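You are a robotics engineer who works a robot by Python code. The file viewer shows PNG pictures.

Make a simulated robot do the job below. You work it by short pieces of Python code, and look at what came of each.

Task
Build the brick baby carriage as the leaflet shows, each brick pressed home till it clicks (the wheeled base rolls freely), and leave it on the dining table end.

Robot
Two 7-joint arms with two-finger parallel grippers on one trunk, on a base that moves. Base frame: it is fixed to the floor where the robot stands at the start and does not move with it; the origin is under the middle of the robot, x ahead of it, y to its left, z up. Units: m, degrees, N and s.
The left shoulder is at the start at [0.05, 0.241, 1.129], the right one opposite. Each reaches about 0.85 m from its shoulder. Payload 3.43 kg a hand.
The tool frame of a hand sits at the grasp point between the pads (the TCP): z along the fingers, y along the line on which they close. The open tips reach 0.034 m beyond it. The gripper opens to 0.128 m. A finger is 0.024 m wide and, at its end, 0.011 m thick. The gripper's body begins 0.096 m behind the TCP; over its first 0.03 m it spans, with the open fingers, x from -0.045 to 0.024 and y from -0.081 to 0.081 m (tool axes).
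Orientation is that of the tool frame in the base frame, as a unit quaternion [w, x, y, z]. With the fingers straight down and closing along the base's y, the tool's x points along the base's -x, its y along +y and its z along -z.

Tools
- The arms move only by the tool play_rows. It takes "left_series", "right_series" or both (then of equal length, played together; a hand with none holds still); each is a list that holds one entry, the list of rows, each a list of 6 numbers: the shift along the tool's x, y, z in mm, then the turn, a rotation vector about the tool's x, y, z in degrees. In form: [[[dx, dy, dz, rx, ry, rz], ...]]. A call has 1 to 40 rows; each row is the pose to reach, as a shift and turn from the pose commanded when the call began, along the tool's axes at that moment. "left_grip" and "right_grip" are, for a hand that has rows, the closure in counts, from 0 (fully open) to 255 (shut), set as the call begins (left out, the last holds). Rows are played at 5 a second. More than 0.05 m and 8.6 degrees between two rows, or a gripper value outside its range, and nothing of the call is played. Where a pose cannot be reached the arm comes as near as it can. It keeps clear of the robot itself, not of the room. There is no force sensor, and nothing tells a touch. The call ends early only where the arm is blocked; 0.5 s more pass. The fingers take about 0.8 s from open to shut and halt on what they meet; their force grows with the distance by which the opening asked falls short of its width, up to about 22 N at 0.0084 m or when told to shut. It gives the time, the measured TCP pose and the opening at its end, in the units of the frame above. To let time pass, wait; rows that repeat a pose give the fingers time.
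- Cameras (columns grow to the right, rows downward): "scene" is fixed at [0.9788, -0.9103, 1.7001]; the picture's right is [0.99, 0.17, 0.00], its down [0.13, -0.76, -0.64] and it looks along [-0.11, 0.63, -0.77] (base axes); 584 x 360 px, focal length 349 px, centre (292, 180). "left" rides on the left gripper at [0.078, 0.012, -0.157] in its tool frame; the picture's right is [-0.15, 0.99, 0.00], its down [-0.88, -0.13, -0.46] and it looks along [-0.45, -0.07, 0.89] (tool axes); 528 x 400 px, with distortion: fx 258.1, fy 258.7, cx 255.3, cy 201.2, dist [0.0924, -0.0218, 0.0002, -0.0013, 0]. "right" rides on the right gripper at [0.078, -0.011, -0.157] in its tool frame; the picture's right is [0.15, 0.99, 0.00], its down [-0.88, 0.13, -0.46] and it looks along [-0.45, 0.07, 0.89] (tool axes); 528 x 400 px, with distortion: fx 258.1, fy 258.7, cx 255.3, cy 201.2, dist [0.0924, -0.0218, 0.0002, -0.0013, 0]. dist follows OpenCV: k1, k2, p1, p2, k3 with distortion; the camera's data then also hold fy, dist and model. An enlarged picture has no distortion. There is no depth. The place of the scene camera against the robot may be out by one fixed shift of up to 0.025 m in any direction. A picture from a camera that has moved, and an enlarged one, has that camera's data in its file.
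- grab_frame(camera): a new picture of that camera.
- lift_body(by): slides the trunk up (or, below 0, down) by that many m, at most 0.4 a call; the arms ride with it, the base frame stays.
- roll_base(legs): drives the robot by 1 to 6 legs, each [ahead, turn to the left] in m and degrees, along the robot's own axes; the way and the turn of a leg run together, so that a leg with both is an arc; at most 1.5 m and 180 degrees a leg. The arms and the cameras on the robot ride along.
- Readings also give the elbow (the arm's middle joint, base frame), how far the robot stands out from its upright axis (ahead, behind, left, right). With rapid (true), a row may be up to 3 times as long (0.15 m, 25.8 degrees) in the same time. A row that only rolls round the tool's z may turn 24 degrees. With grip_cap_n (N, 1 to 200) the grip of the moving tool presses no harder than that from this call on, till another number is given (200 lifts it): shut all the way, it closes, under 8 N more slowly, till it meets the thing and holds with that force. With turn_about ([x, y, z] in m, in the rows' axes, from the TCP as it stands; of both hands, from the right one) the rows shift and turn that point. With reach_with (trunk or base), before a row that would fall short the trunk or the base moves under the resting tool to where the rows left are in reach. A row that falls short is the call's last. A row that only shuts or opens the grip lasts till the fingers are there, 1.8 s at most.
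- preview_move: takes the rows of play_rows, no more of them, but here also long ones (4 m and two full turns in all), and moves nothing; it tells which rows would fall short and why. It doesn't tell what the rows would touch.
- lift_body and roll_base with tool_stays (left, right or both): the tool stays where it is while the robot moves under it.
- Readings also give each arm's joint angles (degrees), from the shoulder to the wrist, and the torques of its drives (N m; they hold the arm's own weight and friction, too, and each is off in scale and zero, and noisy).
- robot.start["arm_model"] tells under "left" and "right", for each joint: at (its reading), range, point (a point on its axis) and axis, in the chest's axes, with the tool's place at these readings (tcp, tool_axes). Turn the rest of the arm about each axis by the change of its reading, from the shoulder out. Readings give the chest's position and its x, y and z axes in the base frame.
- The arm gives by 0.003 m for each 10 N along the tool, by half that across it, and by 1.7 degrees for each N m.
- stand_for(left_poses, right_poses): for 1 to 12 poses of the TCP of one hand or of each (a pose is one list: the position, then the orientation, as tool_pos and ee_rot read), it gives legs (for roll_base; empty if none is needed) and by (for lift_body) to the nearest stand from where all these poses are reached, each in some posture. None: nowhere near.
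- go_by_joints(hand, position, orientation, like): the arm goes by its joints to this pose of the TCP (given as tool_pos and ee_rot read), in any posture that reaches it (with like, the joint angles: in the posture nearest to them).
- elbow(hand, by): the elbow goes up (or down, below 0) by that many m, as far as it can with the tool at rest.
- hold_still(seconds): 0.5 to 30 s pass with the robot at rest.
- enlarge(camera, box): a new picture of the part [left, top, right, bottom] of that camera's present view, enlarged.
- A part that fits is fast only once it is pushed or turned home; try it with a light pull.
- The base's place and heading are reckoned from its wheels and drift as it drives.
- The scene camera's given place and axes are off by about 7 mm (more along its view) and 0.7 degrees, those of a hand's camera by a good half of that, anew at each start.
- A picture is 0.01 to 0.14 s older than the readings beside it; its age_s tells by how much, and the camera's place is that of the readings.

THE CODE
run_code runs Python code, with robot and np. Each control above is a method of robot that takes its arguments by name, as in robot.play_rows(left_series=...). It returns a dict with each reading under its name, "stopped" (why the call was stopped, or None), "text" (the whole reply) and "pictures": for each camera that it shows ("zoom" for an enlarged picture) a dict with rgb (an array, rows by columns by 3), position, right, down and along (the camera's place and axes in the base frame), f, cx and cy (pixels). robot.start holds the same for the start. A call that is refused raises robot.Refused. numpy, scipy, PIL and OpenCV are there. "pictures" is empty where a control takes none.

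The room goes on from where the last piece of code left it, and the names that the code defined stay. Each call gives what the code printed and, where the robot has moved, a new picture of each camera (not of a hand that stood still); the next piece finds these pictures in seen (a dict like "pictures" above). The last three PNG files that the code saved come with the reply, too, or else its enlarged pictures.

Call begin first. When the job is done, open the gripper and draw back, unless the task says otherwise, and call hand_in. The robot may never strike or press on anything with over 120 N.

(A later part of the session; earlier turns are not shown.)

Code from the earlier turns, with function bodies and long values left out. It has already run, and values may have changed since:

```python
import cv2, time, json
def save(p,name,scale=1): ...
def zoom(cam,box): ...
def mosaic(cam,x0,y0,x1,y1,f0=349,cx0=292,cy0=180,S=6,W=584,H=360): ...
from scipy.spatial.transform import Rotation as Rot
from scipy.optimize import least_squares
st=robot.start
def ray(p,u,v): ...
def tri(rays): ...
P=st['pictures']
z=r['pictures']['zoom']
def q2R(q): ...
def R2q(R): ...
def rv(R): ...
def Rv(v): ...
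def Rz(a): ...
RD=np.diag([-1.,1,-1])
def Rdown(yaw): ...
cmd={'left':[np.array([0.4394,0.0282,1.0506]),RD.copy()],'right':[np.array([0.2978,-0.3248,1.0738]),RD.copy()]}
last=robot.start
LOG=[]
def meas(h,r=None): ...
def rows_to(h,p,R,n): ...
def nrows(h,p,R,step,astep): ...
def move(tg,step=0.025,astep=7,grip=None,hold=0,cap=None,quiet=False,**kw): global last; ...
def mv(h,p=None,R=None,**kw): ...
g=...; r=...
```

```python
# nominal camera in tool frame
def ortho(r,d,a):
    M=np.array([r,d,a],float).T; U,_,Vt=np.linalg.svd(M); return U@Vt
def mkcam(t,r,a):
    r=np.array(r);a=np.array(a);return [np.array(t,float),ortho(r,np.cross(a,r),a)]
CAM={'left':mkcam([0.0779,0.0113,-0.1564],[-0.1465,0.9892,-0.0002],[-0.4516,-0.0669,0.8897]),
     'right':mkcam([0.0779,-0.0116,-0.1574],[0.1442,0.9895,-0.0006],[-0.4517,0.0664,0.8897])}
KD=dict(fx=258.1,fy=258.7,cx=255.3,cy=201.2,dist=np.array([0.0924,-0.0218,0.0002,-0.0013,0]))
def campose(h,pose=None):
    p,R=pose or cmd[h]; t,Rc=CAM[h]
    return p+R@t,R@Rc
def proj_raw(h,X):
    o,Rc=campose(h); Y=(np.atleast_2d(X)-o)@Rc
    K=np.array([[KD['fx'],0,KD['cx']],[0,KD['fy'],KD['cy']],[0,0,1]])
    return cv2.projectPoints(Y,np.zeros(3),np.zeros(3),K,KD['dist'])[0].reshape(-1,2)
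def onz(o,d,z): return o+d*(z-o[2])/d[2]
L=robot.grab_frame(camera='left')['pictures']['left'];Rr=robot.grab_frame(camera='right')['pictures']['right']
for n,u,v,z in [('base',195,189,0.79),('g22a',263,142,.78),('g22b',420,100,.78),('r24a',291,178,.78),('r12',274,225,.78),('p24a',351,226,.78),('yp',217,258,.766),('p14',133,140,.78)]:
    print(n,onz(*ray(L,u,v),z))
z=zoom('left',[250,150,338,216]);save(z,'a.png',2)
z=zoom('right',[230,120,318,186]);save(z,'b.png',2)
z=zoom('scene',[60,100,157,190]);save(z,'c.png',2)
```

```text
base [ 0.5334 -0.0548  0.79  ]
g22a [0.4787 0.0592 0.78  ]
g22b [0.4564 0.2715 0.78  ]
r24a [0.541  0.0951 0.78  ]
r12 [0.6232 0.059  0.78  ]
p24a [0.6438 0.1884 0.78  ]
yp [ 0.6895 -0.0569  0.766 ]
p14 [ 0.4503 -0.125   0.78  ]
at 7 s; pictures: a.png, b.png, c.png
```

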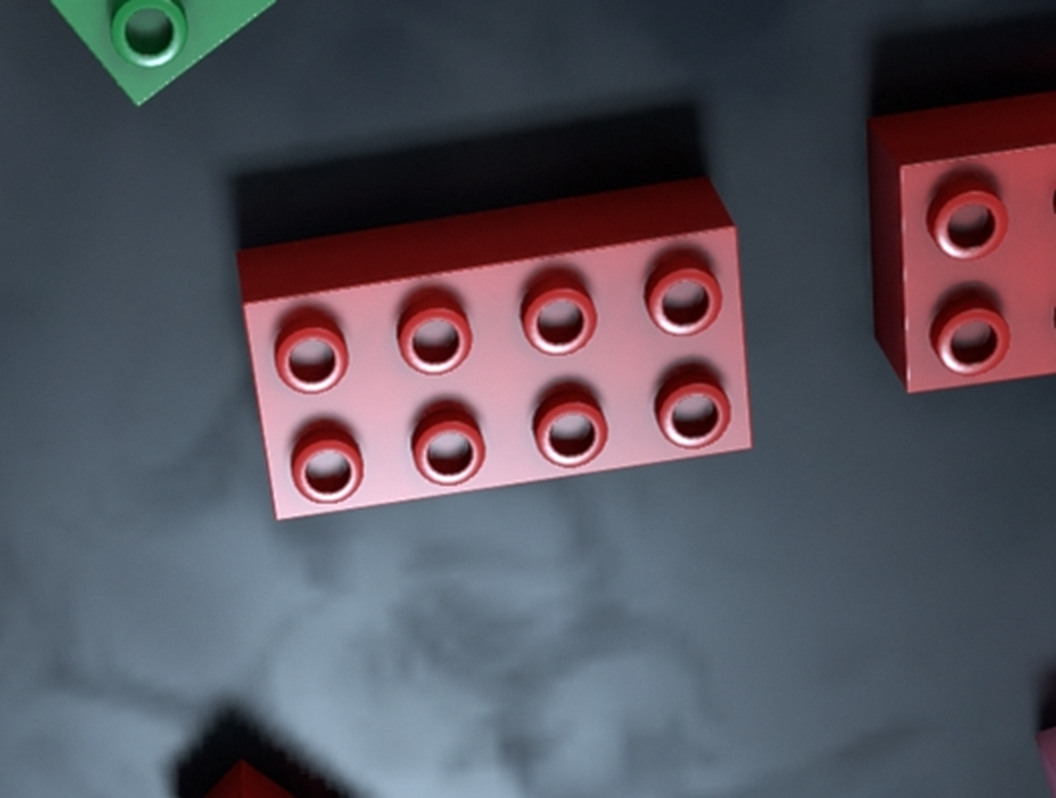

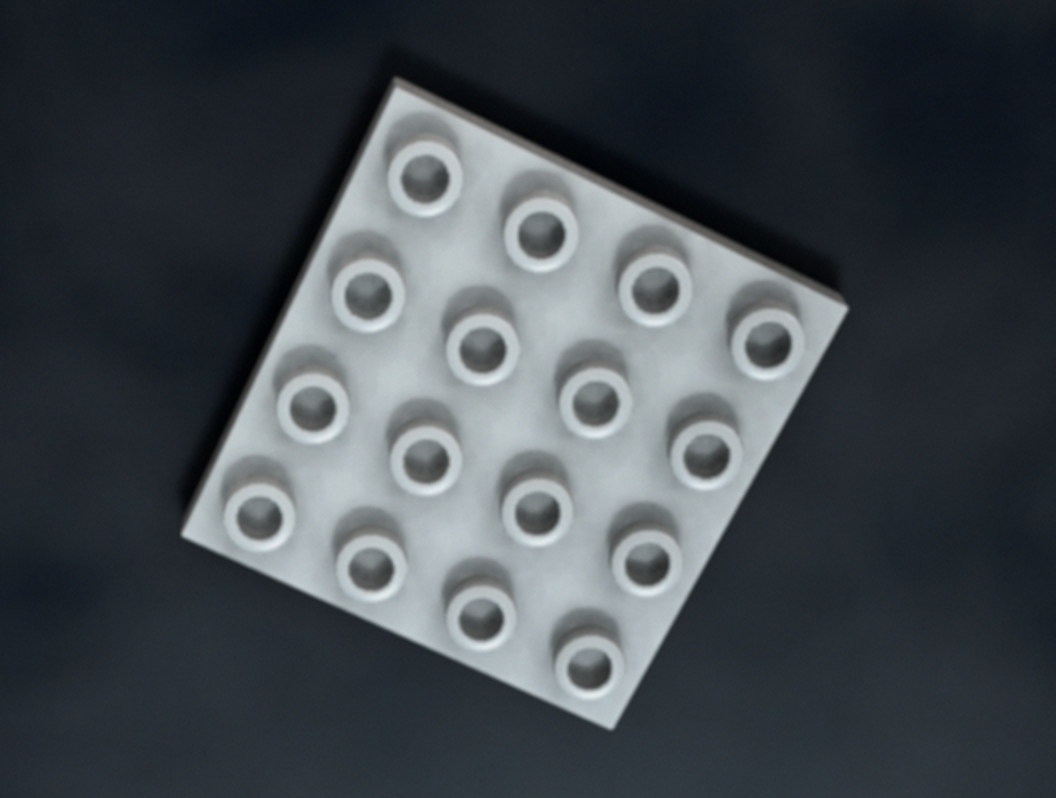

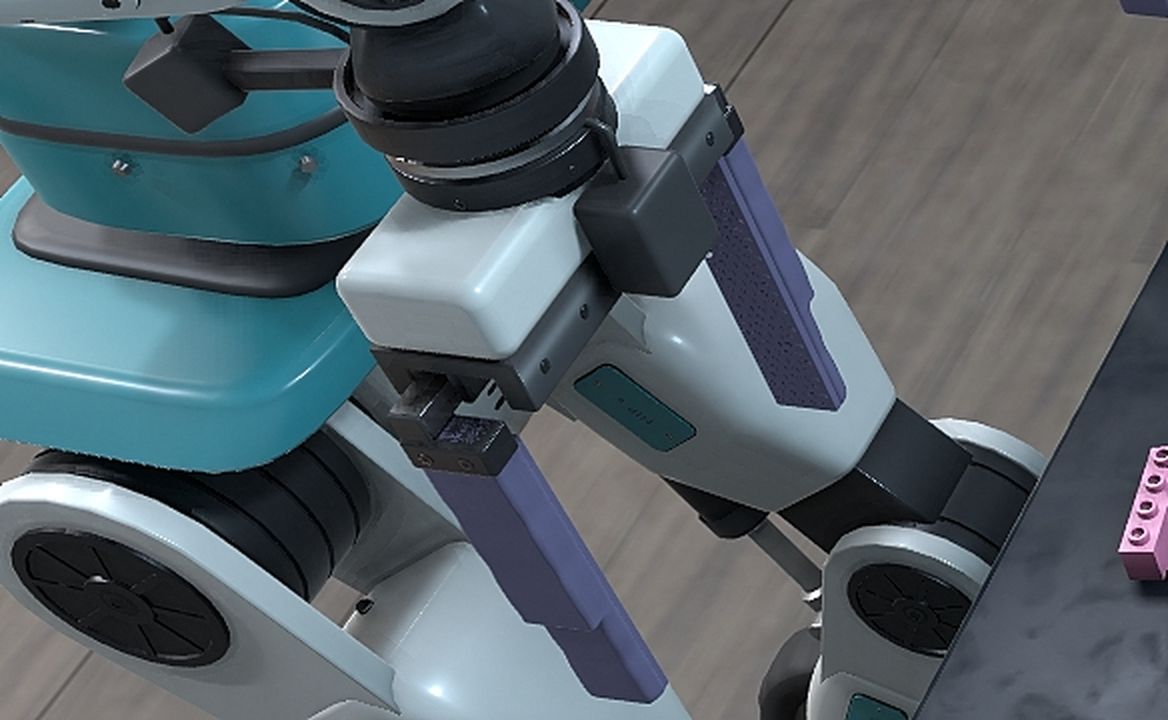

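```python
lib=r'''
from scipy.ndimage import map_coordinates
PITCH=0.016; HB=0.0192; HP=0.0064; SH=0.0045; RO=0.0047; RI=0.0031; CL=0.0001
def T4(p,R):
    T=np.eye(4);T[:3,:3]=R;T[:3,3]=p;return T
def Txy(x,y,z,yaw): return T4([x,y,z],Rz(yaw))
def app(T,P): return P@T[:3,:3].T+T[:3,3]
def inv(T): return T4(-T[:3,:3].T@T[:3,3],T[:3,:3].T)
def yawof(T): return np.degrees(np.arctan2(T[1,0],T[0,0]))
def desc(T):
    R=Rz(-yawof(T))@T[:3,:3]
    return 'p %s yaw %.2f tilt %s'%(np.round(T[:3,3]*1000,2),yawof(T),np.round(rv(R)[:2],2))
class Part:
    # origin: middle of the underside. kind: brick, tile, slope (slope falls to -x)
    def __init__(s,nx,ny,H,kind='brick'):
        s.nx,s.ny,s.H,s.kind=nx,ny,H,kind; s.build()
    def build(s):
        nx,ny,H=s.nx,s.ny,s.H
        a,b=nx*PITCH/2-CL,ny*PITCH/2-CL
        s.a,s.b=a,b
        P=[];Tn=[];K=[]
        def line(p,q,k):
            p=np.array(p,float);q=np.array(q,float);Ln=np.linalg.norm(q-p)
            n=max(2,int(Ln/0.0015))
            for t in np.linspace(0.0012/Ln,1-0.0012/Ln,n): P.append(p+t*(q-p));Tn.append((q-p)/Ln);K.append(k)
        s.studs=[]
        if s.kind!='tile':
            for i in range(nx):
                if s.kind=='slope' and i==0: continue
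                for j in range(ny): s.studs.append([(i-(nx-1)/2)*PITCH,(j-(ny-1)/2)*PITCH])
        s.studs=np.array(s.studs).reshape(-1,2)
        x0=0 if s.kind=='slope' else -a
        c=[(x0,-b),(a,-b),(a,b),(x0,b)]
        for i in range(4): line([*c[i],H],[*c[(i+1)%4],H],0)
        c=[(-a,-b),(a,-b),(a,b),(-a,b)]
        for i in range(4):
            line([*c[i],0],[*c[(i+1)%4],0],1)
            if not(s.kind=='slope' and c[i][0]<0): line([*c[i],0],[*c[i],H],2)
        for x,y in s.studs:
            for r,k,n in((RO,3,20),(RI,4,14)):
                for t in np.arange(n)*2*np.pi/n:
                    P.append([x+r*np.cos(t),y+r*np.sin(t),H+SH]);Tn.append([-np.sin(t),np.cos(t),0]);K.append(k)
        s.P=np.array(P);s.T=np.array(Tn);s.K=np.array(K)
    def boxes(s):
        e=0.00015
        if s.kind=='slope': return [([e,-s.b+e,e],[s.a-e,s.b-e,s.H-e]),([-s.a+e,-s.b+e,e],[s.a-e,s.b-e,0.003]),([-s.a/2,-s.b+e,e],[s.a-e,s.b-e,0.010])]
        return [([-s.a+e,-s.b+e,e],[s.a-e,s.b-e,s.H-e])]
class Boxes:
    def __init__(s,bx): s.bx=bx;s.studs=np.zeros((0,2));s.H=0
    def boxes(s): return s.bx
def hidden(o,X,occ):
    hid=np.zeros(len(X),bool)
    for part,T in occ:
        Ti=inv(T);ol=app(Ti,o);Xl=app(Ti,X);D=ol-Xl;D=np.where(abs(D)<1e-9,1e-9,D)
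        for lo,hi in part.boxes():
            t1=(np.array(lo)-Xl)/D;t2=(np.array(hi)-Xl)/D
            tn=np.minimum(t1,t2).max(1);tf=np.maximum(t1,t2).min(1)
            hid|=(tn<tf)&(tf>0)&(tn<1)
        if len(part.studs):
            ta=(part.H-Xl[:,2])/D[:,2];tb=(part.H+SH-0.0002-Xl[:,2])/D[:,2]
            lo=np.maximum(np.minimum(ta,tb),0);hi=np.minimum(np.maximum(ta,tb),1)
            ok=np.where(lo<hi)[0]
            if len(ok):
                rel=part.studs[None]-Xl[ok,None,:2];d2=D[ok,None,:2]
                t=np.clip((rel*d2).sum(-1)/(d2*d2).sum(-1),lo[ok,None],hi[ok,None])
                hid[ok]|=(np.linalg.norm(rel-t[...,None]*d2,axis=-1)<RO+0.0004).any(1)
    return hid
def hand_occ(h,pose=None,gap=None):
    p,R=pose or cmd[h]; g=(last[h+'_finger_gap'] if gap is None else gap)/2
    bx=[([-.05,-.085,-.135],[.026,.085,-.094])]
    for sg in(1,-1):
        for (z0,z1,w,t) in((-.1,-0.0,.018,.017),(-0.0,.0345,.0135,.012)):
            ys=sorted([sg*(g-0.0005),sg*(g+t)]);bx.append(([-w,ys[0],z0],[w,ys[1],z1]))
    return (Boxes(bx),T4(p,R))
class View:
    def __init__(s,cam,z):
        s.cam=cam;s.rgb=z['rgb'];s.f=z['f'];s.cx=z['cx']-0.5;s.cy=z['cy']-0.5
        s.tool=None if cam=='scene' else (cmd[cam][0].copy(),cmd[cam][1].copy())
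        s.occ=[hand_occ(h) for h in('left','right')]
        s.im=np.sqrt(s.rgb.astype(np.float32)/255+0.01);s.cache={};s.dT=np.eye(4)
    def Tc(s):
        if s.cam=='scene': return T4(*CAM['scene'])
        return s.dT@T4(*s.tool)@T4(*CAM[s.cam])
    def proj(s,X,Tc=None):
        Y=app(inv(s.Tc() if Tc is None else Tc),np.atleast_2d(X))
        return Y[:,:2]/Y[:,2:]*s.f+[s.cx,s.cy]
    def ray(s,u,v):
        T=s.Tc();d=T[:3,:3]@np.array([(u-s.cx)/s.f,(v-s.cy)/s.f,1]);return T[:3,3],d/np.linalg.norm(d)
    def grad(s,sig):
        sig=round(max(sig,0.8),1)
        if sig not in s.cache:
            b=cv2.GaussianBlur(s.im,(0,0),sig)
            s.cache[sig]=(cv2.Sobel(b,cv2.CV_32F,1,0,ksize=1)/2*sig,cv2.Sobel(b,cv2.CV_32F,0,1,ksize=1)/2*sig)
        return s.cache[sig]
    def pxmm(s,X): return s.f*0.001/app(inv(s.Tc()),np.atleast_2d(X))[:,2].mean()
def samp(img,U):
    sh=U.shape[:-1];U=U.reshape(-1,2).astype(np.float32);n=len(U);m=(-n)%1000
    U=np.vstack([U,np.zeros((m,2),np.float32)]).reshape(-1,1000,2)
    return cv2.remap(img,U[...,0],U[...,1],cv2.INTER_LINEAR).reshape(-1,3)[:n].reshape(*sh,3)
def dirgrad(v,sig,U,N):
    gx,gy=v.grad(sig)
    return np.linalg.norm(samp(gx,U)*N[...,:1]+samp(gy,U)*N[...,1:],axis=-1)
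def look(cam,X,margin=0.008,maxz=6):
    X=np.atleast_2d(X)
    X=np.vstack([X+margin*np.array(d) for d in([1,0,0],[-1,0,0],[0,1,0],[0,-1,0],[0,0,1],[0,0,-1])])
    if cam=='scene':
        Y=app(inv(T4(*CAM['scene'])),X);U=Y[:,:2]/Y[:,2:]*349.4+[292,180];W,H=584,360
    else: U=proj_raw(cam,X);W,H=528,400
    lo,hi=U.min(0),U.max(0);c=(lo+hi)/2
    sc=min(1,max((hi[0]-lo[0])/W,(hi[1]-lo[1])/H,1/maxz));w,h=W*sc,H*sc
    x0=np.clip(c[0]-w/2,0,W-w);y0=np.clip(c[1]-h/2,0,H-h)
    return View(cam,zoom(cam,[int(x0),int(y0),min(W,int(np.ceil(x0+w))),min(H,int(np.ceil(y0+h)))]))
def gpts(group):
    return (np.vstack([app(T,p.P) for p,T in group]),np.vstack([p.T@T[:3,:3].T for p,T in group]),np.concatenate([p.K for p,T in group]))
def visible(v,group,T,occ=(),kinds=None):
    P,Tn,K=gpts(group);X=app(T,P);U=v.proj(X);H,W=v.rgb.shape[:2]
    ok=(U[:,0]>4)&(U[:,0]<W-5)&(U[:,1]>4)&(U[:,1]<H-5)
    if kinds is not None: ok&=np.isin(K,kinds)
    i=np.where(ok)[0]
    i=i[~hidden(v.Tc()[:3,3],X[i],[(p,T@t) for p,t in group]+list(occ)+v.occ)]
    return P[i],Tn[i],K[i]
def normals(v,X,Tw):
    U=v.proj(X);d=v.proj(X+1e-4*Tw)-U;ln=np.linalg.norm(d,axis=1,keepdims=True);d/=ln
    return U,np.c_[-d[:,1],d[:,0]]
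def coarse(views,group,T,occ=(),rng=0.006,arng=8,kinds=None,st=0.001,ast=2):
    g=np.arange(-rng,rng+1e-9,st);G=np.array([[x,y,0] for x in g for y in g]);best=(-1,None)
    vis=[visible(v,group,T,occ,kinds) for v in views]
    for a in np.arange(-arng,arng+1e-9,ast):
        Ta=T4(T[:3,3],Rz(a)@T[:3,:3]);sc=np.zeros(len(G))
        for v,(P,Tn,K) in zip(views,vis):
            if len(P)<5: continue
            k=max(1,len(P)//350);X=app(Ta,P[::k]);U,N=normals(v,X,Tn[::k]@Ta[:3,:3].T)
            UU=v.proj((X[None]+G[:,None]).reshape(-1,3)).reshape(len(G),-1,2)
            sc+=np.sqrt(dirgrad(v,0.45*v.pxmm(X),UU,N[None])).mean(1)
        j=sc.argmax()
        if sc[j]>best[0]: best=(sc[j],T4(Ta[:3,3]+G[j],Ta[:3,:3]))
    return best[1]
def match(v,group,T,occ,rng,kinds=None,thr=0.006):
    P,Tn,K=visible(v,group,T,occ,kinds)
    if len(P)<3: return None
    X=app(T,P);U,N=normals(v,X,Tn@T[:3,:3].T);k=v.pxmm(X)
    r=max(rng*k,2.0);s=np.linspace(-r,r,25);Tg=np.c_[N[:,1],-N[:,0]]
    UU=U[:,None]+s[None,:,None]*N[:,None]
    sig=max(1.0,0.12*k)
    g=sum(dirgrad(v,sig,UU+t*0.25*k*Tg[:,None],N[:,None]) for t in(-1,0,1))/3
    pk=np.zeros_like(g,bool);pk[:,1:-1]=(g[:,1:-1]>=g[:,:-2])&(g[:,1:-1]>g[:,2:])
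    j=(g*pk*np.exp(-0.5*(s/r/0.8)**2)).argmax(1);i=np.arange(len(P));ok=pk[i,j]&(g[i,j]>thr)
    i=i[ok];j=j[ok];a,b,c=g[i,j-1],g[i,j],g[i,j+1]
    off=s[j]+(s[1]-s[0])*0.5*(a-c)/(a-2*b+c-1e-12)
    return dict(v=v,P=P[i],U=U[i]+off[:,None]*N[i],N=N[i],w=np.sqrt(np.minimum(b/0.03,1))/k,K=K[i],nvis=len(P),k=k)
def resid(m,T,Tc=None): return ((m['v'].proj(app(T,m['P']),Tc)-m['U'])*m['N']).sum(1)*m['w']
def pert(T,x): return T4(T[:3,3]+x[:3]*1e-3,Rv(x[3:])@T[:3,:3])
def fit(views,group,T,occ=(),free=(0,1,5),rngs=(1.2,0.8,0.5,0.4),kinds=None,info=None):
    free=list(free)
    for rng in rngs:
        ms=[m for m in(match(v,group,T,occ,rng,kinds) for v in views) if m]
        def f(y):
            x=np.zeros(6);x[free]=y;Tt=pert(T,x)
            return np.r_[np.concatenate([resid(m,Tt) for m in ms]),y*0.02]
        s=least_squares(f,np.zeros(len(free)),loss='cauchy',f_scale=0.15*rng/0.5)
        x=np.zeros(6);x[free]=s.x;T=pert(T,x)
    r=np.concatenate([resid(m,T)/m['w']/m['k'] for m in ms])
    q='inl %.2f of %d, mad %.3f'%((abs(r)<0.2).sum()/sum(m['nvis'] for m in ms),sum(m['nvis'] for m in ms),np.median(abs(r)))
    if info is not None: info['ms']=ms
    return T,q
def draw(v,items,occ=(),sc=2):
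    im=cv2.resize(v.rgb,None,fx=sc,fy=sc,interpolation=cv2.INTER_CUBIC)
    for n,(group,T) in enumerate(items):
        oth=[(p,T2@t) for m,(g2,T2) in enumerate(items) if m!=n for p,t in g2]
        P,_,_=visible(v,group,T,list(occ)+oth)
        if len(P)==0: continue
        for u in (v.proj(app(T,P))+0.5)*sc-0.5: cv2.circle(im,(int(u[0]*16),int(u[1]*16)),14,[(0,255,255),(255,0,255),(255,255,0)][n%3],-1,cv2.LINE_AA,4)
    return im
def G1(p): return [(p,np.eye(4))]
def corners(group,T):
    return np.vstack([app(T@t,np.array([[sx*p.a,sy*p.b,z] for sx in(-1,1) for sy in(-1,1) for z in(0,p.H+SH)])) for p,t in group])
'''
open('lib1.py','w').write(lib);exec(lib)
ps=robot.start['pictures']['scene'];CAM['scene']=[np.array(ps['position']),ortho(ps['right'],ps['down'],ps['along'])]
BASE=Part(8,4,HP);R24=Part(2,4,HB)
ZT=0.76
Tb=Txy(0.5334,-0.0548,0.79-HP,90);Tr=Txy(0.541,0.0951,ZT,0)
t0=time.time()
vb=look('left',corners(G1(BASE),Tb),0.015);vr=look('left',corners(G1(R24),Tr))
Tb=coarse([vb],G1(BASE),Tb,rng=0.008);Tb,q=fit([vb],G1(BASE),Tb,free=(0,1,2,5));print(desc(Tb),q)
Tr=coarse([vr],G1(R24),Tr);Tr,q=fit([vr],G1(R24),Tr,free=(0,1,2,5));print(desc(Tr),q)
save(draw(vb,[(G1(BASE),Tb)]),'a.png');save(draw(vr,[(G1(R24),Tr)]),'b.png');print(time.time()-t0)
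```

```text
p [536.76 -54.44 785.03] yaw 88.93 tilt [0. 0.] inl 0.55 of 1125, mad 0.162
p [547.9   94.78 757.57] yaw 1.14 tilt [0. 0.] inl 0.81 of 497, mad 0.082
4.921463489532471
at 7 s; pictures: a.png, b.png
```

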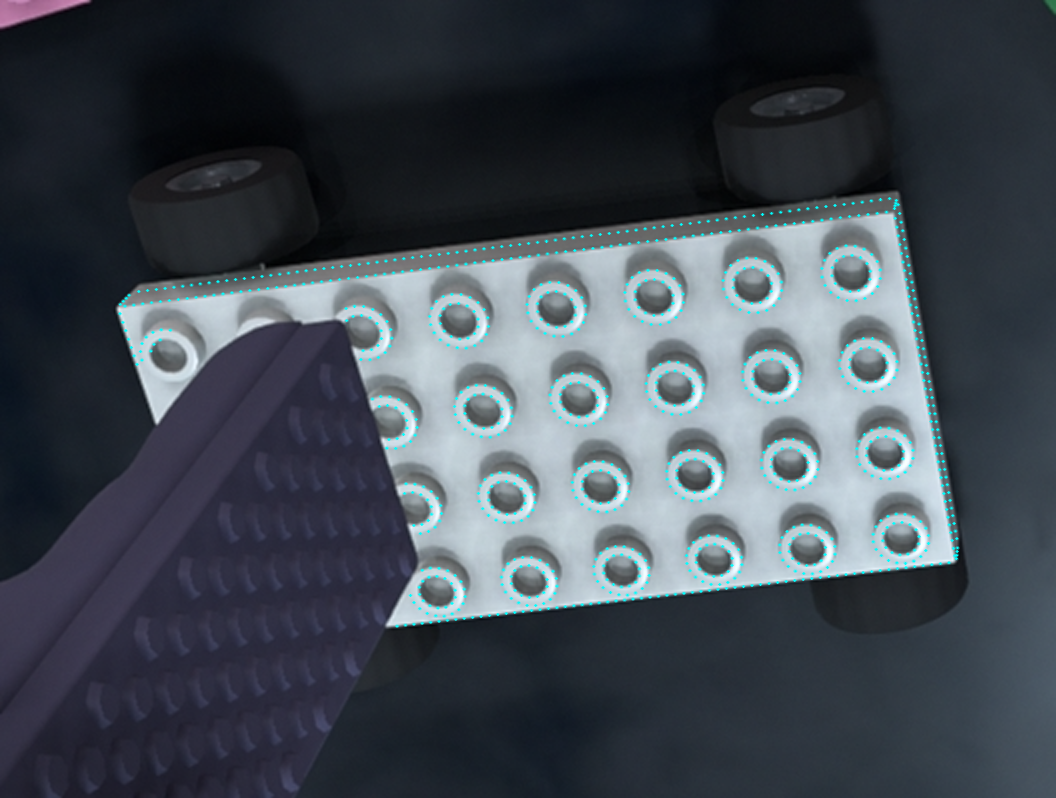

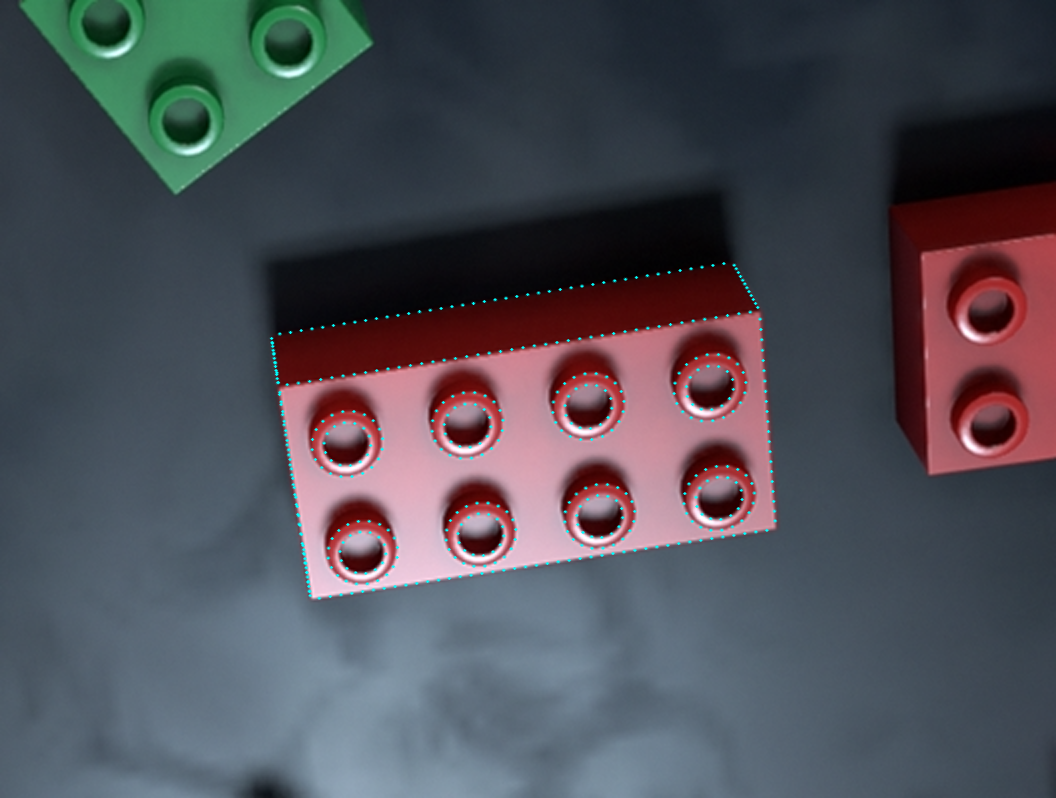

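```python
def preview(h,p,R,n=4):
    r=robot.preview_move(**{h+'_series':[rows_to(h,p,R,n)]});return r['text']
print(preview('left',[0.46,0.15,1.03],Rdown(170)))
mv('left',[0.46,0.15,1.03],Rdown(90),astep=8)
mv('left',[0.46,0.15,1.03],Rdown(180),astep=8)
print(last['text'])
vs=View('scene',zoom('scene',[0,0,292,180]));save(vs.rgb,'a.png',2)
# rough part places from the scene mosaic
mp=dict(g22b=(603,62),g24a=(845,82),g24b=(970,108),r24b=(676,155),p24a=(834,160),r24a=(650,237),g22a=(537,262),r12a=(751,287),p24b=(900,308),base=(558,385),yp=(805,440),p14a=(391,466),wp=(711,615),blue=(845,675),w44a=(289,705),tile=(508,693),w22=(786,832),r12b=(236,855),p14b=(413,865),y22=(109,910),w44b=(639,999),slope=(318,1018))
for n,(u,v) in mp.items(): print(n,onz(*ray(ps,115+u/6,85+v/6),0.775))
for u,v in[(207,82),(99,288)]: print(onz(*ray(ps,u,v),0.758))
```

```text
every row is in reach
left cmd [0.46 0.15 1.03] err mm [1.1 0.9 1.3] rot [0.   0.   0.32] gap 0.128
left cmd [0.46 0.15 1.03] err mm [0.7 0.6 1.3] rot [ 0.    0.23 -0.11] gap 0.128
time_s: 12.4
left_tool_pos: [0.4607, 0.1506, 1.0313]
left_ee_rot: [0.0, 1.0, -0.001, -0.002]
left_finger_gap: 0.128
left_joint angles: [114.4, 34.2, -98.0, 94.8, -69.3, 94.3, 59.9]
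left_joint torques: [13.46, -1.06, 6.06, -2.35, 0.08, 0.06, -0.02]
left_elbow: [0.2962, 0.3971, 1.237]
right_tool_pos: [0.4206, -0.3302, 1.0005]
right_ee_rot: [-0.001, 0.001, 1.0, 0.0]
right_finger_gap: 0.1279
right_joint angles: [-31.5, 126.7, 34.1, 106.9, -61.1, 78.7, -145.5]
right_joint torques: [9.25, 6.64, 5.51, -1.67, 0.05, -0.01, -0.03]
right_elbow: [0.1682, -0.4839, 1.2866]
left joints allow a turn about the tool's z of: [230.0, -130.0]
trunk travel left (down, up): [-0.3, 0.101]
robot x, y, heading: [0.0016, 0.0002, 0.4]
stands out: [0.561, 0.28, 0.464, 0.557]
chest position: [-0.0008, -0.0007, 1.1288]
chest axes: [[1.0, 0.0, 0.0], [0.0, 1.0, 0.0], [0.0, 0.0, 1.0]]
g22b [0.4393 0.2621 0.775 ]
g24a [0.6165 0.2693 0.775 ]
g24b [0.7102 0.2556 0.775 ]
r24b [0.5211 0.1703 0.775 ]
p24a [0.6295 0.1837 0.775 ]
r24a [0.5285 0.0857 0.775 ]
g22a [0.4629 0.0493 0.775 ]
r12a [0.6073 0.05   0.775 ]
p24b [0.7067 0.0473 0.775 ]
base [ 0.513  -0.0569  0.775 ]
yp [ 0.6756 -0.0761  0.775 ]
p14a [ 0.4365 -0.1394  0.775 ]
wp [ 0.6571 -0.217   0.775 ]
blue [ 0.7416 -0.2452  0.775 ]
w44a [ 0.4478 -0.3171  0.775 ]
tile [ 0.5627 -0.2889  0.775 ]
w22 [ 0.7355 -0.3499  0.775 ]
r12b [ 0.4595 -0.4121  0.775 ]
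p14b [ 0.5517 -0.4022  0.775 ]
y22 [ 0.4098 -0.4538  0.775 ]
w44b [ 0.689  -0.4561  0.775 ]
slope [ 0.5379 -0.4928  0.775 ]
[0.3602 0.3727 0.758 ]
[ 0.3807 -0.6155  0.758 ]
at 12 s; pictures: scene, left, a.png
```

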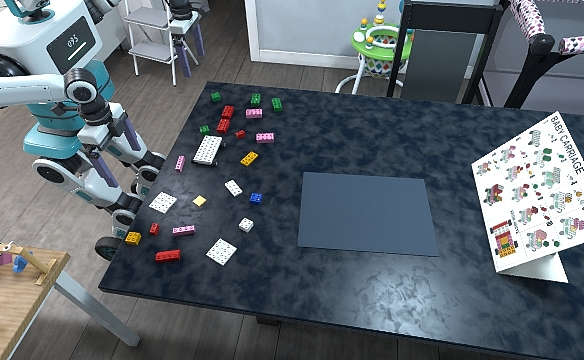

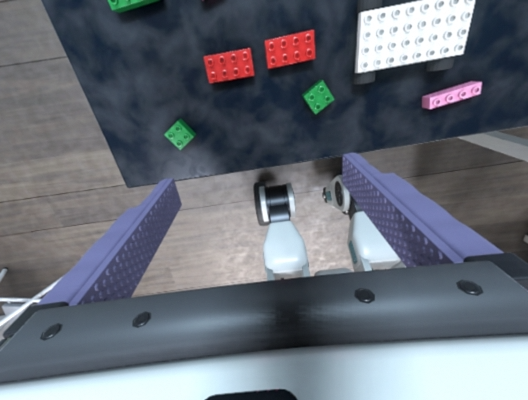

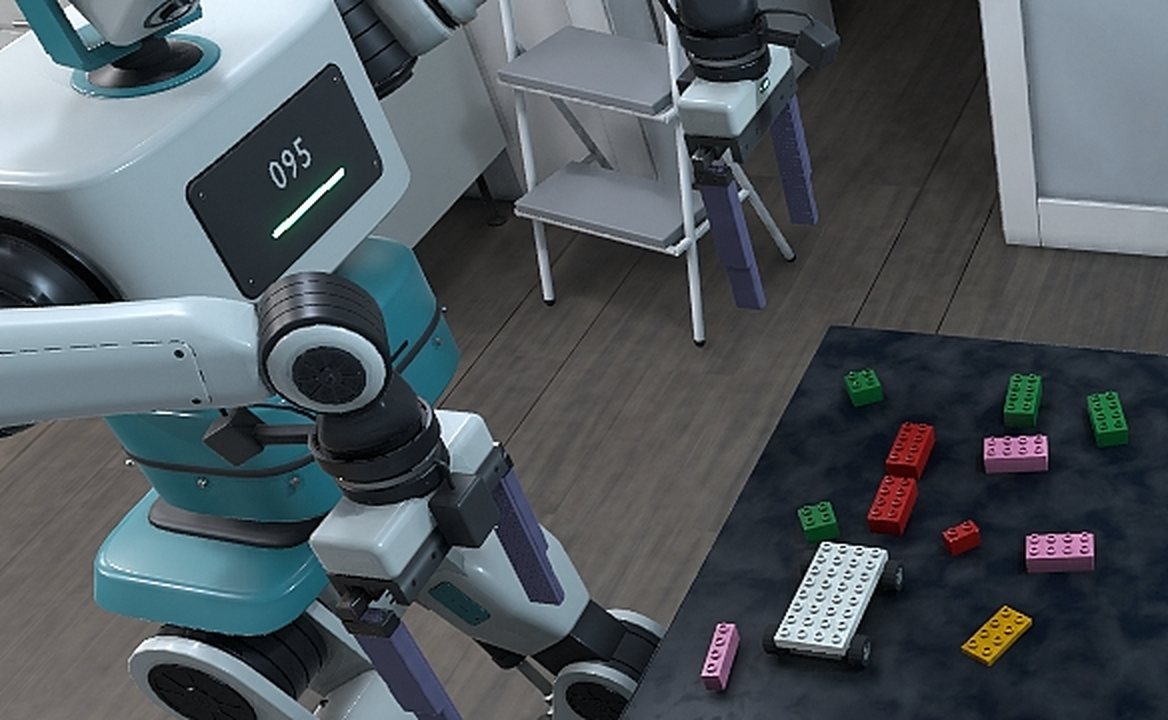

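```python
def ony(o,d,y): return o+d*(y-o[1])/d[1]
print('display',ony(*vs.ray(143,90),0.0))
print('display bottom',ony(*vs.ray(158,120),0.0))
print('waist',ony(*vs.ray(205,215),0.0), ony(*vs.ray(228,180),0.12))
print('hip',ony(*vs.ray(160,298),-0.1))
print('table foot',onz(*ray(ps,268,322),0))
q0=R2q(Rdown(0))
print(robot.stand_for(left_poses=[[0.73,0.26,0.80,*q0],[0.73,0.05,0.80,*q0],[0.70,-0.07,0.80,*q0],[0.45,0.27,0.8,*q0]],right_poses=[[0.75,-0.35,0.8,*q0],[0.70,-0.45,0.8,*q0],[0.42,-0.45,0.8,*q0]])['text'])
mv('left',[0.46,0.2,1.03],Rdown(90),astep=8)
mv('left',[0.46,0.2,1.03],Rdown(0),astep=8)
```

```text
display [0.1055 0.     1.1178]
display bottom [0.1046 0.     1.0646]
waist [0.0999 0.     0.8669] [0.0788 0.12   0.8575]
hip [-0.0018 -0.1     0.7286]
table foot [ 0.7739 -0.3952  0.    ]
legs: [[0.0, -33.7], [0.2704, 0.0], [0.0, 33.7]]
by: 0.1
left cmd [0.46 0.2  1.03] err mm [0.9 0.8 0.6] rot [-0.16  0.   -0.32] gap 0.128
left cmd [0.46 0.2  1.03] err mm [ 0.8 -0.1 -0.3] rot [-0.23  0.23 -0.11] gap 0.128
at 18 s; pictures: scene, left
```

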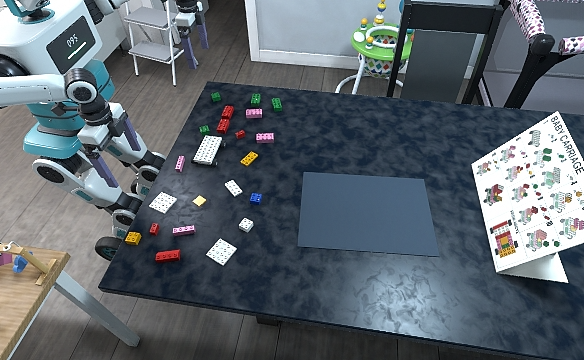

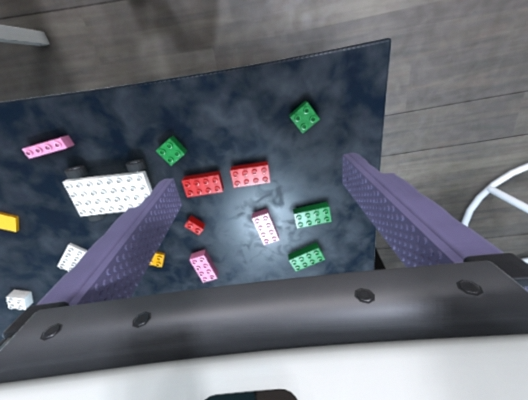

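```python
r=robot.roll_base(legs=[[0.18,0]]);last=r;print(r['text'])
```

```text
time_s: 19.7
left_tool_pos: [0.638, 0.1983, 1.032]
left_ee_rot: [0.0, 0.0, 1.0, -0.001]
left_finger_gap: 0.128
left_joint angles: [104.5, 42.0, -84.8, 97.0, -77.1, 103.2, -122.9]
left_joint torques: [12.77, -0.55, 6.28, -1.52, 0.06, 0.14, -0.05]
left_elbow: [0.4631, 0.4328, 1.1932]
right_tool_pos: [0.5976, -0.3327, 1.0013]
right_ee_rot: [-0.001, 0.001, 1.0, 0.0]
right_finger_gap: 0.1279
right_joint angles: [-31.5, 126.6, 34.0, 107.0, -61.3, 78.6, -145.5]
right_joint torques: [9.48, 6.32, 5.53, -1.53, 0.07, -0.01, -0.04]
right_elbow: [0.3448, -0.4862, 1.2873]
trunk travel left (down, up): [-0.301, 0.1]
robot x, y, heading: [0.1791, 0.0019, -0.0]
stands out: [0.508, 0.28, 0.498, 0.558]
chest position: [0.1781, -0.001, 1.1313]
chest axes: [[1.0, -0.0007, -0.0003], [0.0007, 1.0, 0.0], [0.0003, 0.0, 1.0]]
at 20 s; pictures: scene, right, left
```

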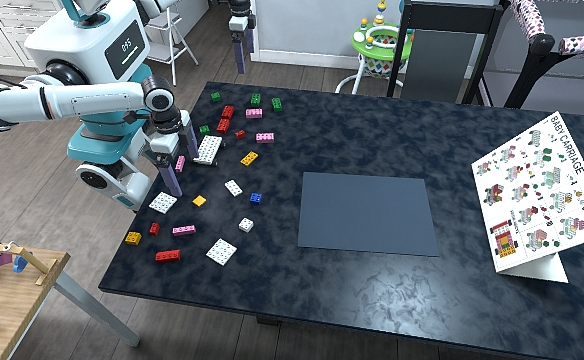

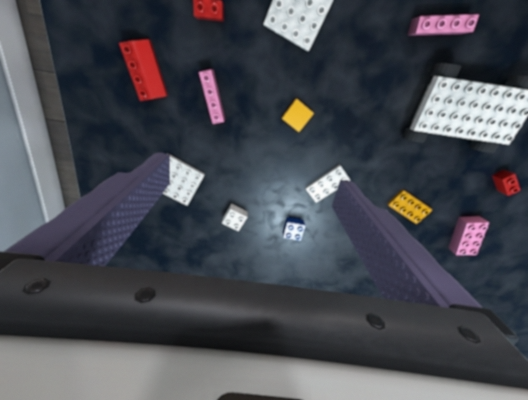

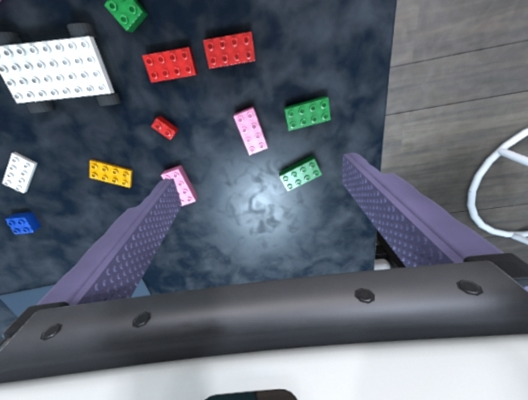

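```python
for h in cmd: cmd[h]=list(meas(h))
def resync(hs,n=12):
    E={h:[] for h in hs}
    for k in range(n):
        d=np.array([[1,1,1],[-1,-1,-1],[-1,1,-1],[1,-1,1]][k%4])*0.004
        move({h:(cmd[h][0]+d,None) for h in hs},quiet=True)
        for h in hs:
            pm,Rm=meas(h);E[h].append(np.r_[pm-cmd[h][0],rv(Rm@cmd[h][1].T)])
    for h in hs:
        e=np.mean(E[h],0);print(h,'offset',e[:3]*1000,e[3:],'sd',np.std(E[h],0)*[1e3,1e3,1e3,1,1,1])
        cmd[h]=[cmd[h][0]+e[:3],Rv(e[3:])@cmd[h][1]]
resync(['left','right'],16)
for h,yaws in(('left',[-60,-30,0,90,170]),('right',[60,30,0,-90,-170])):
    for y in yaws: print(h,y,preview(h,[0.56,-0.05,0.86],Rdown(y),8))
```

```text
left offset [ 0.8062  0.6625 -1.0688] [ 0.     -0.0501  0.0645] sd [0.7301 0.7219 0.6715 0.     0.0568 0.0568]
right offset [ 0.6     1.4062 -0.3563] [-0.0001 -0.0215 -0.0716] sd [0.3122 0.5043 0.6773 0.0001 0.0447 0.0555]
left -60 every row is in reach
left -30 every row is in reach
left 0 every row is in reach
left 90 every row is in reach
left 170 every row is in reach
right 60 right hand would fall short: row 6, 7, 8 (row 6: joint 1, 2 at its end (1 is at the shoulder); short by 0.008 m and 1.0 degrees; another posture of the arm reaches the last pose; with reach_with the robot looks for a place from which the rows are in reach)
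right 30 right hand would fall short: row 6, 7, 8 (row 6: joint 1, 2 at its end (1 is at the shoulder); short by 0.008 m and 1.0 degrees; another posture of the arm reaches the last pose; with reach_with the robot looks for a place from which the rows are in reach)
right 0 right hand would fall short: row 6, 7, 8 (row 6: joint 1, 2 at its end (1 is at the shoulder); short by 0.008 m and 0.0 degrees; another posture of the arm reaches the last pose; with reach_with the robot looks for a place from which the rows are in reach)
right -90 right hand would fall short: row 6, 7, 8 (row 6: joint 1, 2 at its end (1 is at the shoulder); short by 0.007 m and 2.0 degrees; another posture of the arm reaches the last pose; with reach_with the robot looks for a place from which the rows are in reach)
right -170 right hand would fall short: row 6, 7, 8 (row 6: joint 1, 2 at its end (1 is at the shoulder); short by 0.006 m and 3.0 degrees; another posture of the arm reaches the last pose; with reach_with the robot looks for a place from which the rows are in reach)
at 30 s; pictures: scene
```

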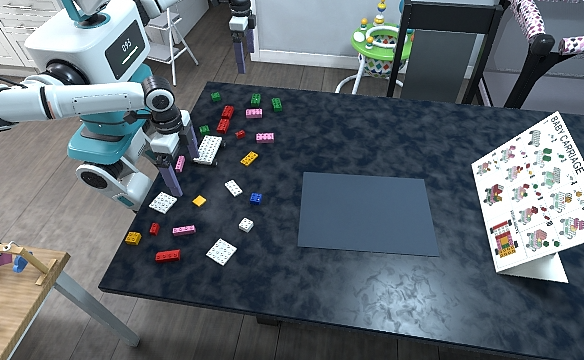

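```python
AM=robot.start['arm_model']
def fk(h,q,full=False):
    m=AM[h];T=np.eye(4);pts=[];axs=[]
    for i in range(7):
        a=np.array(m['axis'][i]);a/=np.linalg.norm(a);p=np.array(m['point'][i])
        pts.append(app(T,p));axs.append(T[:3,:3]@a)
        R=Rv(a*(q[i]-m['at'][i]));T=T@T4(p-R@p,R)
    Tt=T@T4(m['tcp'],ortho(*m['tool_axes']))
    return (Tt,np.array(pts),np.array(axs)) if full else Tt
def chest(r=None):
    r=r or last;return T4(r['chest position'],ortho(*r['chest axes']))
for h in cmd:
    T=chest()@fk(h,last[h+'_joint angles']);print(h,T[:3,3],cmd[h][0],last[h+'_joint angles'])
ql=np.array(last['left_joint angles']);Tl,pl,_=fk('left',ql,True)
import itertools
for sg in itertools.product([1,-1],repeat=4):
    q=ql*[1,1,sg[0],1,sg[1],sg[2],sg[3]];T,p,_=fk('right',q,True)
    e=np.abs(p*[1,-1,1]-pl).max()
    if e<0.01: print(sg,e,T[:3,3],np.round(T[:3,:3],2).tolist())
```

```text
left [0.6392 0.1984 1.0319] [0.6388 0.199  1.0309] [103.9, 41.9, -83.9, 96.9, -77.5, 103.7, -122.8]
right [ 0.5977 -0.3315  1.0018] [ 0.5982 -0.3313  1.0009] [-31.4, 126.8, 33.7, 107.0, -61.0, 78.4, -145.6]
(1, 1, 1, 1) 0.00011439584269790082 [ 0.4607 -0.1997 -0.0993] [[-1.0, 0.0, 0.0], [0.0, 1.0, 0.0], [-0.0, 0.0, -1.0]]
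(1, 1, 1, -1) 0.00011439584269790082 [ 0.4608 -0.1997 -0.0993] [[0.41, -0.91, 0.0], [-0.91, -0.41, 0.0], [-0.0, -0.0, -1.0]]
at 30 s; pictures: none, as the robot has not moved
```

```python
mv('right',[0.60,-0.33,1.07],RD)
mv('left',[0.62,0.25,1.03],RD)
r=robot.go_by_joints(hand='right',position=[0.62,-0.28,1.05],orientation=[0,0,1,0],like=[104,50,-84,97,-77,104,-125]);last=r;print(r['text'])
cmd['right']=[np.array([0.62,-0.28,1.05]),RD.copy()]
```

```text
right cmd [ 0.6  -0.33  1.07] err mm [-0.4  0.   0.7] rot [ 0.    0.11 -0.11] gap 0.1279
left cmd [0.62 0.25 1.03] err mm [ 0.2 -1.6  1.4] rot [-0.11 -0.11  0.  ] gap 0.128
time_s: 37.7
left_tool_pos: [0.6202, 0.2485, 1.0315]
left_ee_rot: [0.0, -0.001, 1.0, -0.001]
left_finger_gap: 0.128
left_joint angles: [105.0, 51.2, -84.4, 102.0, -76.7, 104.6, -126.9]
left_joint torques: [11.92, -1.44, 6.17, -1.52, 0.03, 0.13, -0.04]
left_elbow: [0.4325, 0.4701, 1.1858]
right_tool_pos: [0.6192, -0.2791, 1.0509]
right_ee_rot: [0.0, -0.001, 1.0, -0.002]
right_finger_gap: 0.1279
right_joint angles: [112.0, 53.7, -90.1, 99.6, -74.0, 105.2, -132.1]
right_joint torques: [10.62, -0.97, 6.0, 0.09, -0.05, -0.03, -0.1]
right_elbow: [0.4132, -0.4797, 1.203]
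trunk travel left (down, up): [-0.301, 0.1]
robot x, y, heading: [0.1796, 0.0009, -0.1]
stands out: [0.49, 0.28, 0.535, 0.542]
chest position: [0.1784, -0.001, 1.1284]
chest axes: [[1.0, -0.0007, 0.0], [0.0007, 1.0, -0.0001], [0.0, 0.0001, 1.0]]
at 38 s; pictures: scene, right, left
```

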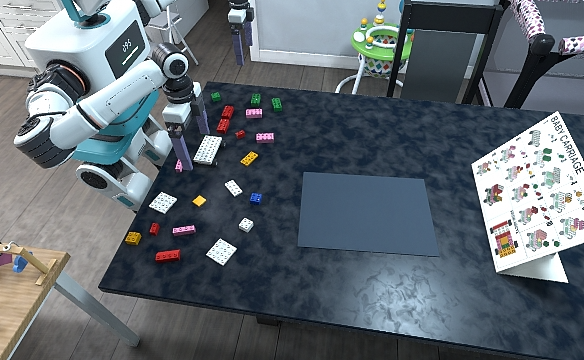

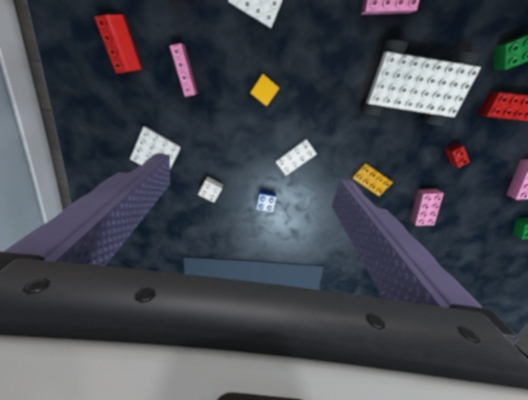

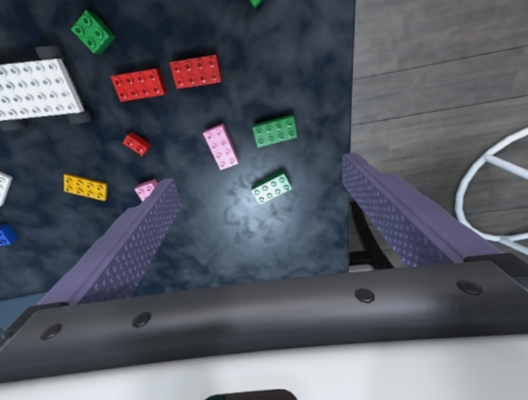

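```python
def go(h,p=None,R=None,step=0.035,astep=8,**kw):
    p=cmd[h][0] if p is None else np.array(p,float);R=cmd[h][1] if R is None else R
    n=nrows(h,p,R,step,astep)
    t=preview(h,p,R,n)
    if 'every row is in reach' not in t: print(t);raise RuntimeError('reach')
    return mv(h,p,R,step=step,astep=astep,**kw)
def Rtilt(yaw,tx=0,ty=0): return Rdown(yaw)@Rv([tx,ty,0])
go('right',[0.55,-0.42,1.05],RD)
Tb0=Txy(0.5368,-0.0544,0.782,88.9)
CAL={'left':[],'right':[]}
def calshot(h,yaw,z,off=(0,0),tx=0,ty=0):
    R=Rtilt(yaw,tx,ty);c=Tb0[:3,3]+[0,0,0.01]
    # tool so that the base centre lies a little to the camera's side of the line camera-tips
    d=R@np.array([-0.27,0,0.96]);pc=c-d*(z-c[2]+0.157)/abs(d[2])
    p=pc-R@CAM[h][0]+[off[0],off[1],0]
    go(h,p,R,quiet=True,hold=1)
    v=look(h,corners(G1(BASE),Tb0),0.008)
    v.meas=meas(h);v.q=last[h+'_joint angles'];v.chest=chest()
    CAL[h].append(v);print(h,yaw,np.round(p,3),np.round((v.meas[0]-p)*1000,1),np.round(((chest()@fk(h,v.q))[:3,3]-p)*1000,1),last['chest position'])
for a in [(0,0.95),(0,0.88),(0,0.88,(0.03,0.0)),(-30,0.88),(0,0.90,(0,0),20,0),(0,0.90,(0,0),0,-15),(45,0.88),(90,0.88),(90,0.95),(90,0.90,(0,0),0,20),(135,0.88),(180,0.88),(180,0.93,(0.0,0.02)),(90,0.88,(0.02,0)),(0,0.88)]:
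    try: calshot('left',*a)
    except RuntimeError as e:
        if str(e)!='reach': raise
```

```text
right cmd [ 0.55 -0.42  1.05] err mm [-1.7  0.1 -0.7] rot [-0.11 -0.11  0.11] gap 0.1279
left 0 [ 0.526 -0.066  0.951] [-0.9  0.4  0.6] [-0.8 -0.8 -0.9] [0.1784, -0.0008, 1.1288]
left 0 [ 0.546 -0.066  0.881] [-0.1 -1.3  0.8] [ 0.2 -0.9 -0.8] [0.1783, -0.001, 1.1288]
left 0 [ 0.576 -0.066  0.881] [-0.6  0.8 -0.3] [-0.3 -0.3 -0.4] [0.1783, -0.001, 1.1288]
left -30 [ 0.539 -0.069  0.881] [-0.8  0.2  0.8] [-0.1 -0.8 -0. ] [0.1784, -0.0011, 1.1288]
left 0 [ 0.535 -0.022  0.914] [-0.3 -0.9 -0.8] [-0.1  0.1  0.8] [0.1781, -0.0005, 1.1336]
left 0 [ 0.495 -0.066  0.926] [ 1.7  0.7 -1.5] [-0.3  0.5  0.9] [0.178, -0.0003, 1.1336]
left 45 [ 0.551 -0.056  0.881] [-0.1 -1.3 -0.2] [-0.8  0.2  1.4] [0.178, -0.0003, 1.1336]
left 90 [ 0.548 -0.045  0.881] [0.3 0.4 0.2] [ 0.4  0.6 -0.2] [0.1785, 0.0007, 1.1293]
left 90 [ 0.548 -0.065  0.951] [-0.9 -0.2 -0.1] [-0.4  1.1  0.6] [0.1785, 0.0006, 1.1293]
left 90 [ 0.548 -0.015  0.883] [-1.4 -0.5  1.7] [-0.9  0.4  1.1] [0.1785, 0.0003, 1.1293]
left 135 [ 0.538 -0.04   0.881] [0.4 0.1 0.1] [-0.2  0.6 -0.8] [0.1783, -0.0002, 1.1316]
left 180 [ 0.528 -0.043  0.881] [ 0.2 -0.4  0.5] [-0.5 -0.3 -0.4] [0.1783, -0.0004, 1.1316]
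left 180 [ 0.542 -0.023  0.931] [0.3 0.  0.1] [ 0.2  0.5 -0.4] [0.1784, -0.0004, 1.1316]
left 90 [ 0.568 -0.045  0.881] [ 1.1  0.2 -1. ] [ 0.5  0.2 -1.3] [0.1783, -0.0004, 1.1316]
left 0 [ 0.546 -0.066  0.881] [-0.4 -0.8 -0.2] [-0.2 -0.  -1.2] [0.1783, -0.0003, 1.1316]
at 63 s; pictures: scene, right, left, 140_zoom.png, 143_zoom.png, 146_zoom.png
```

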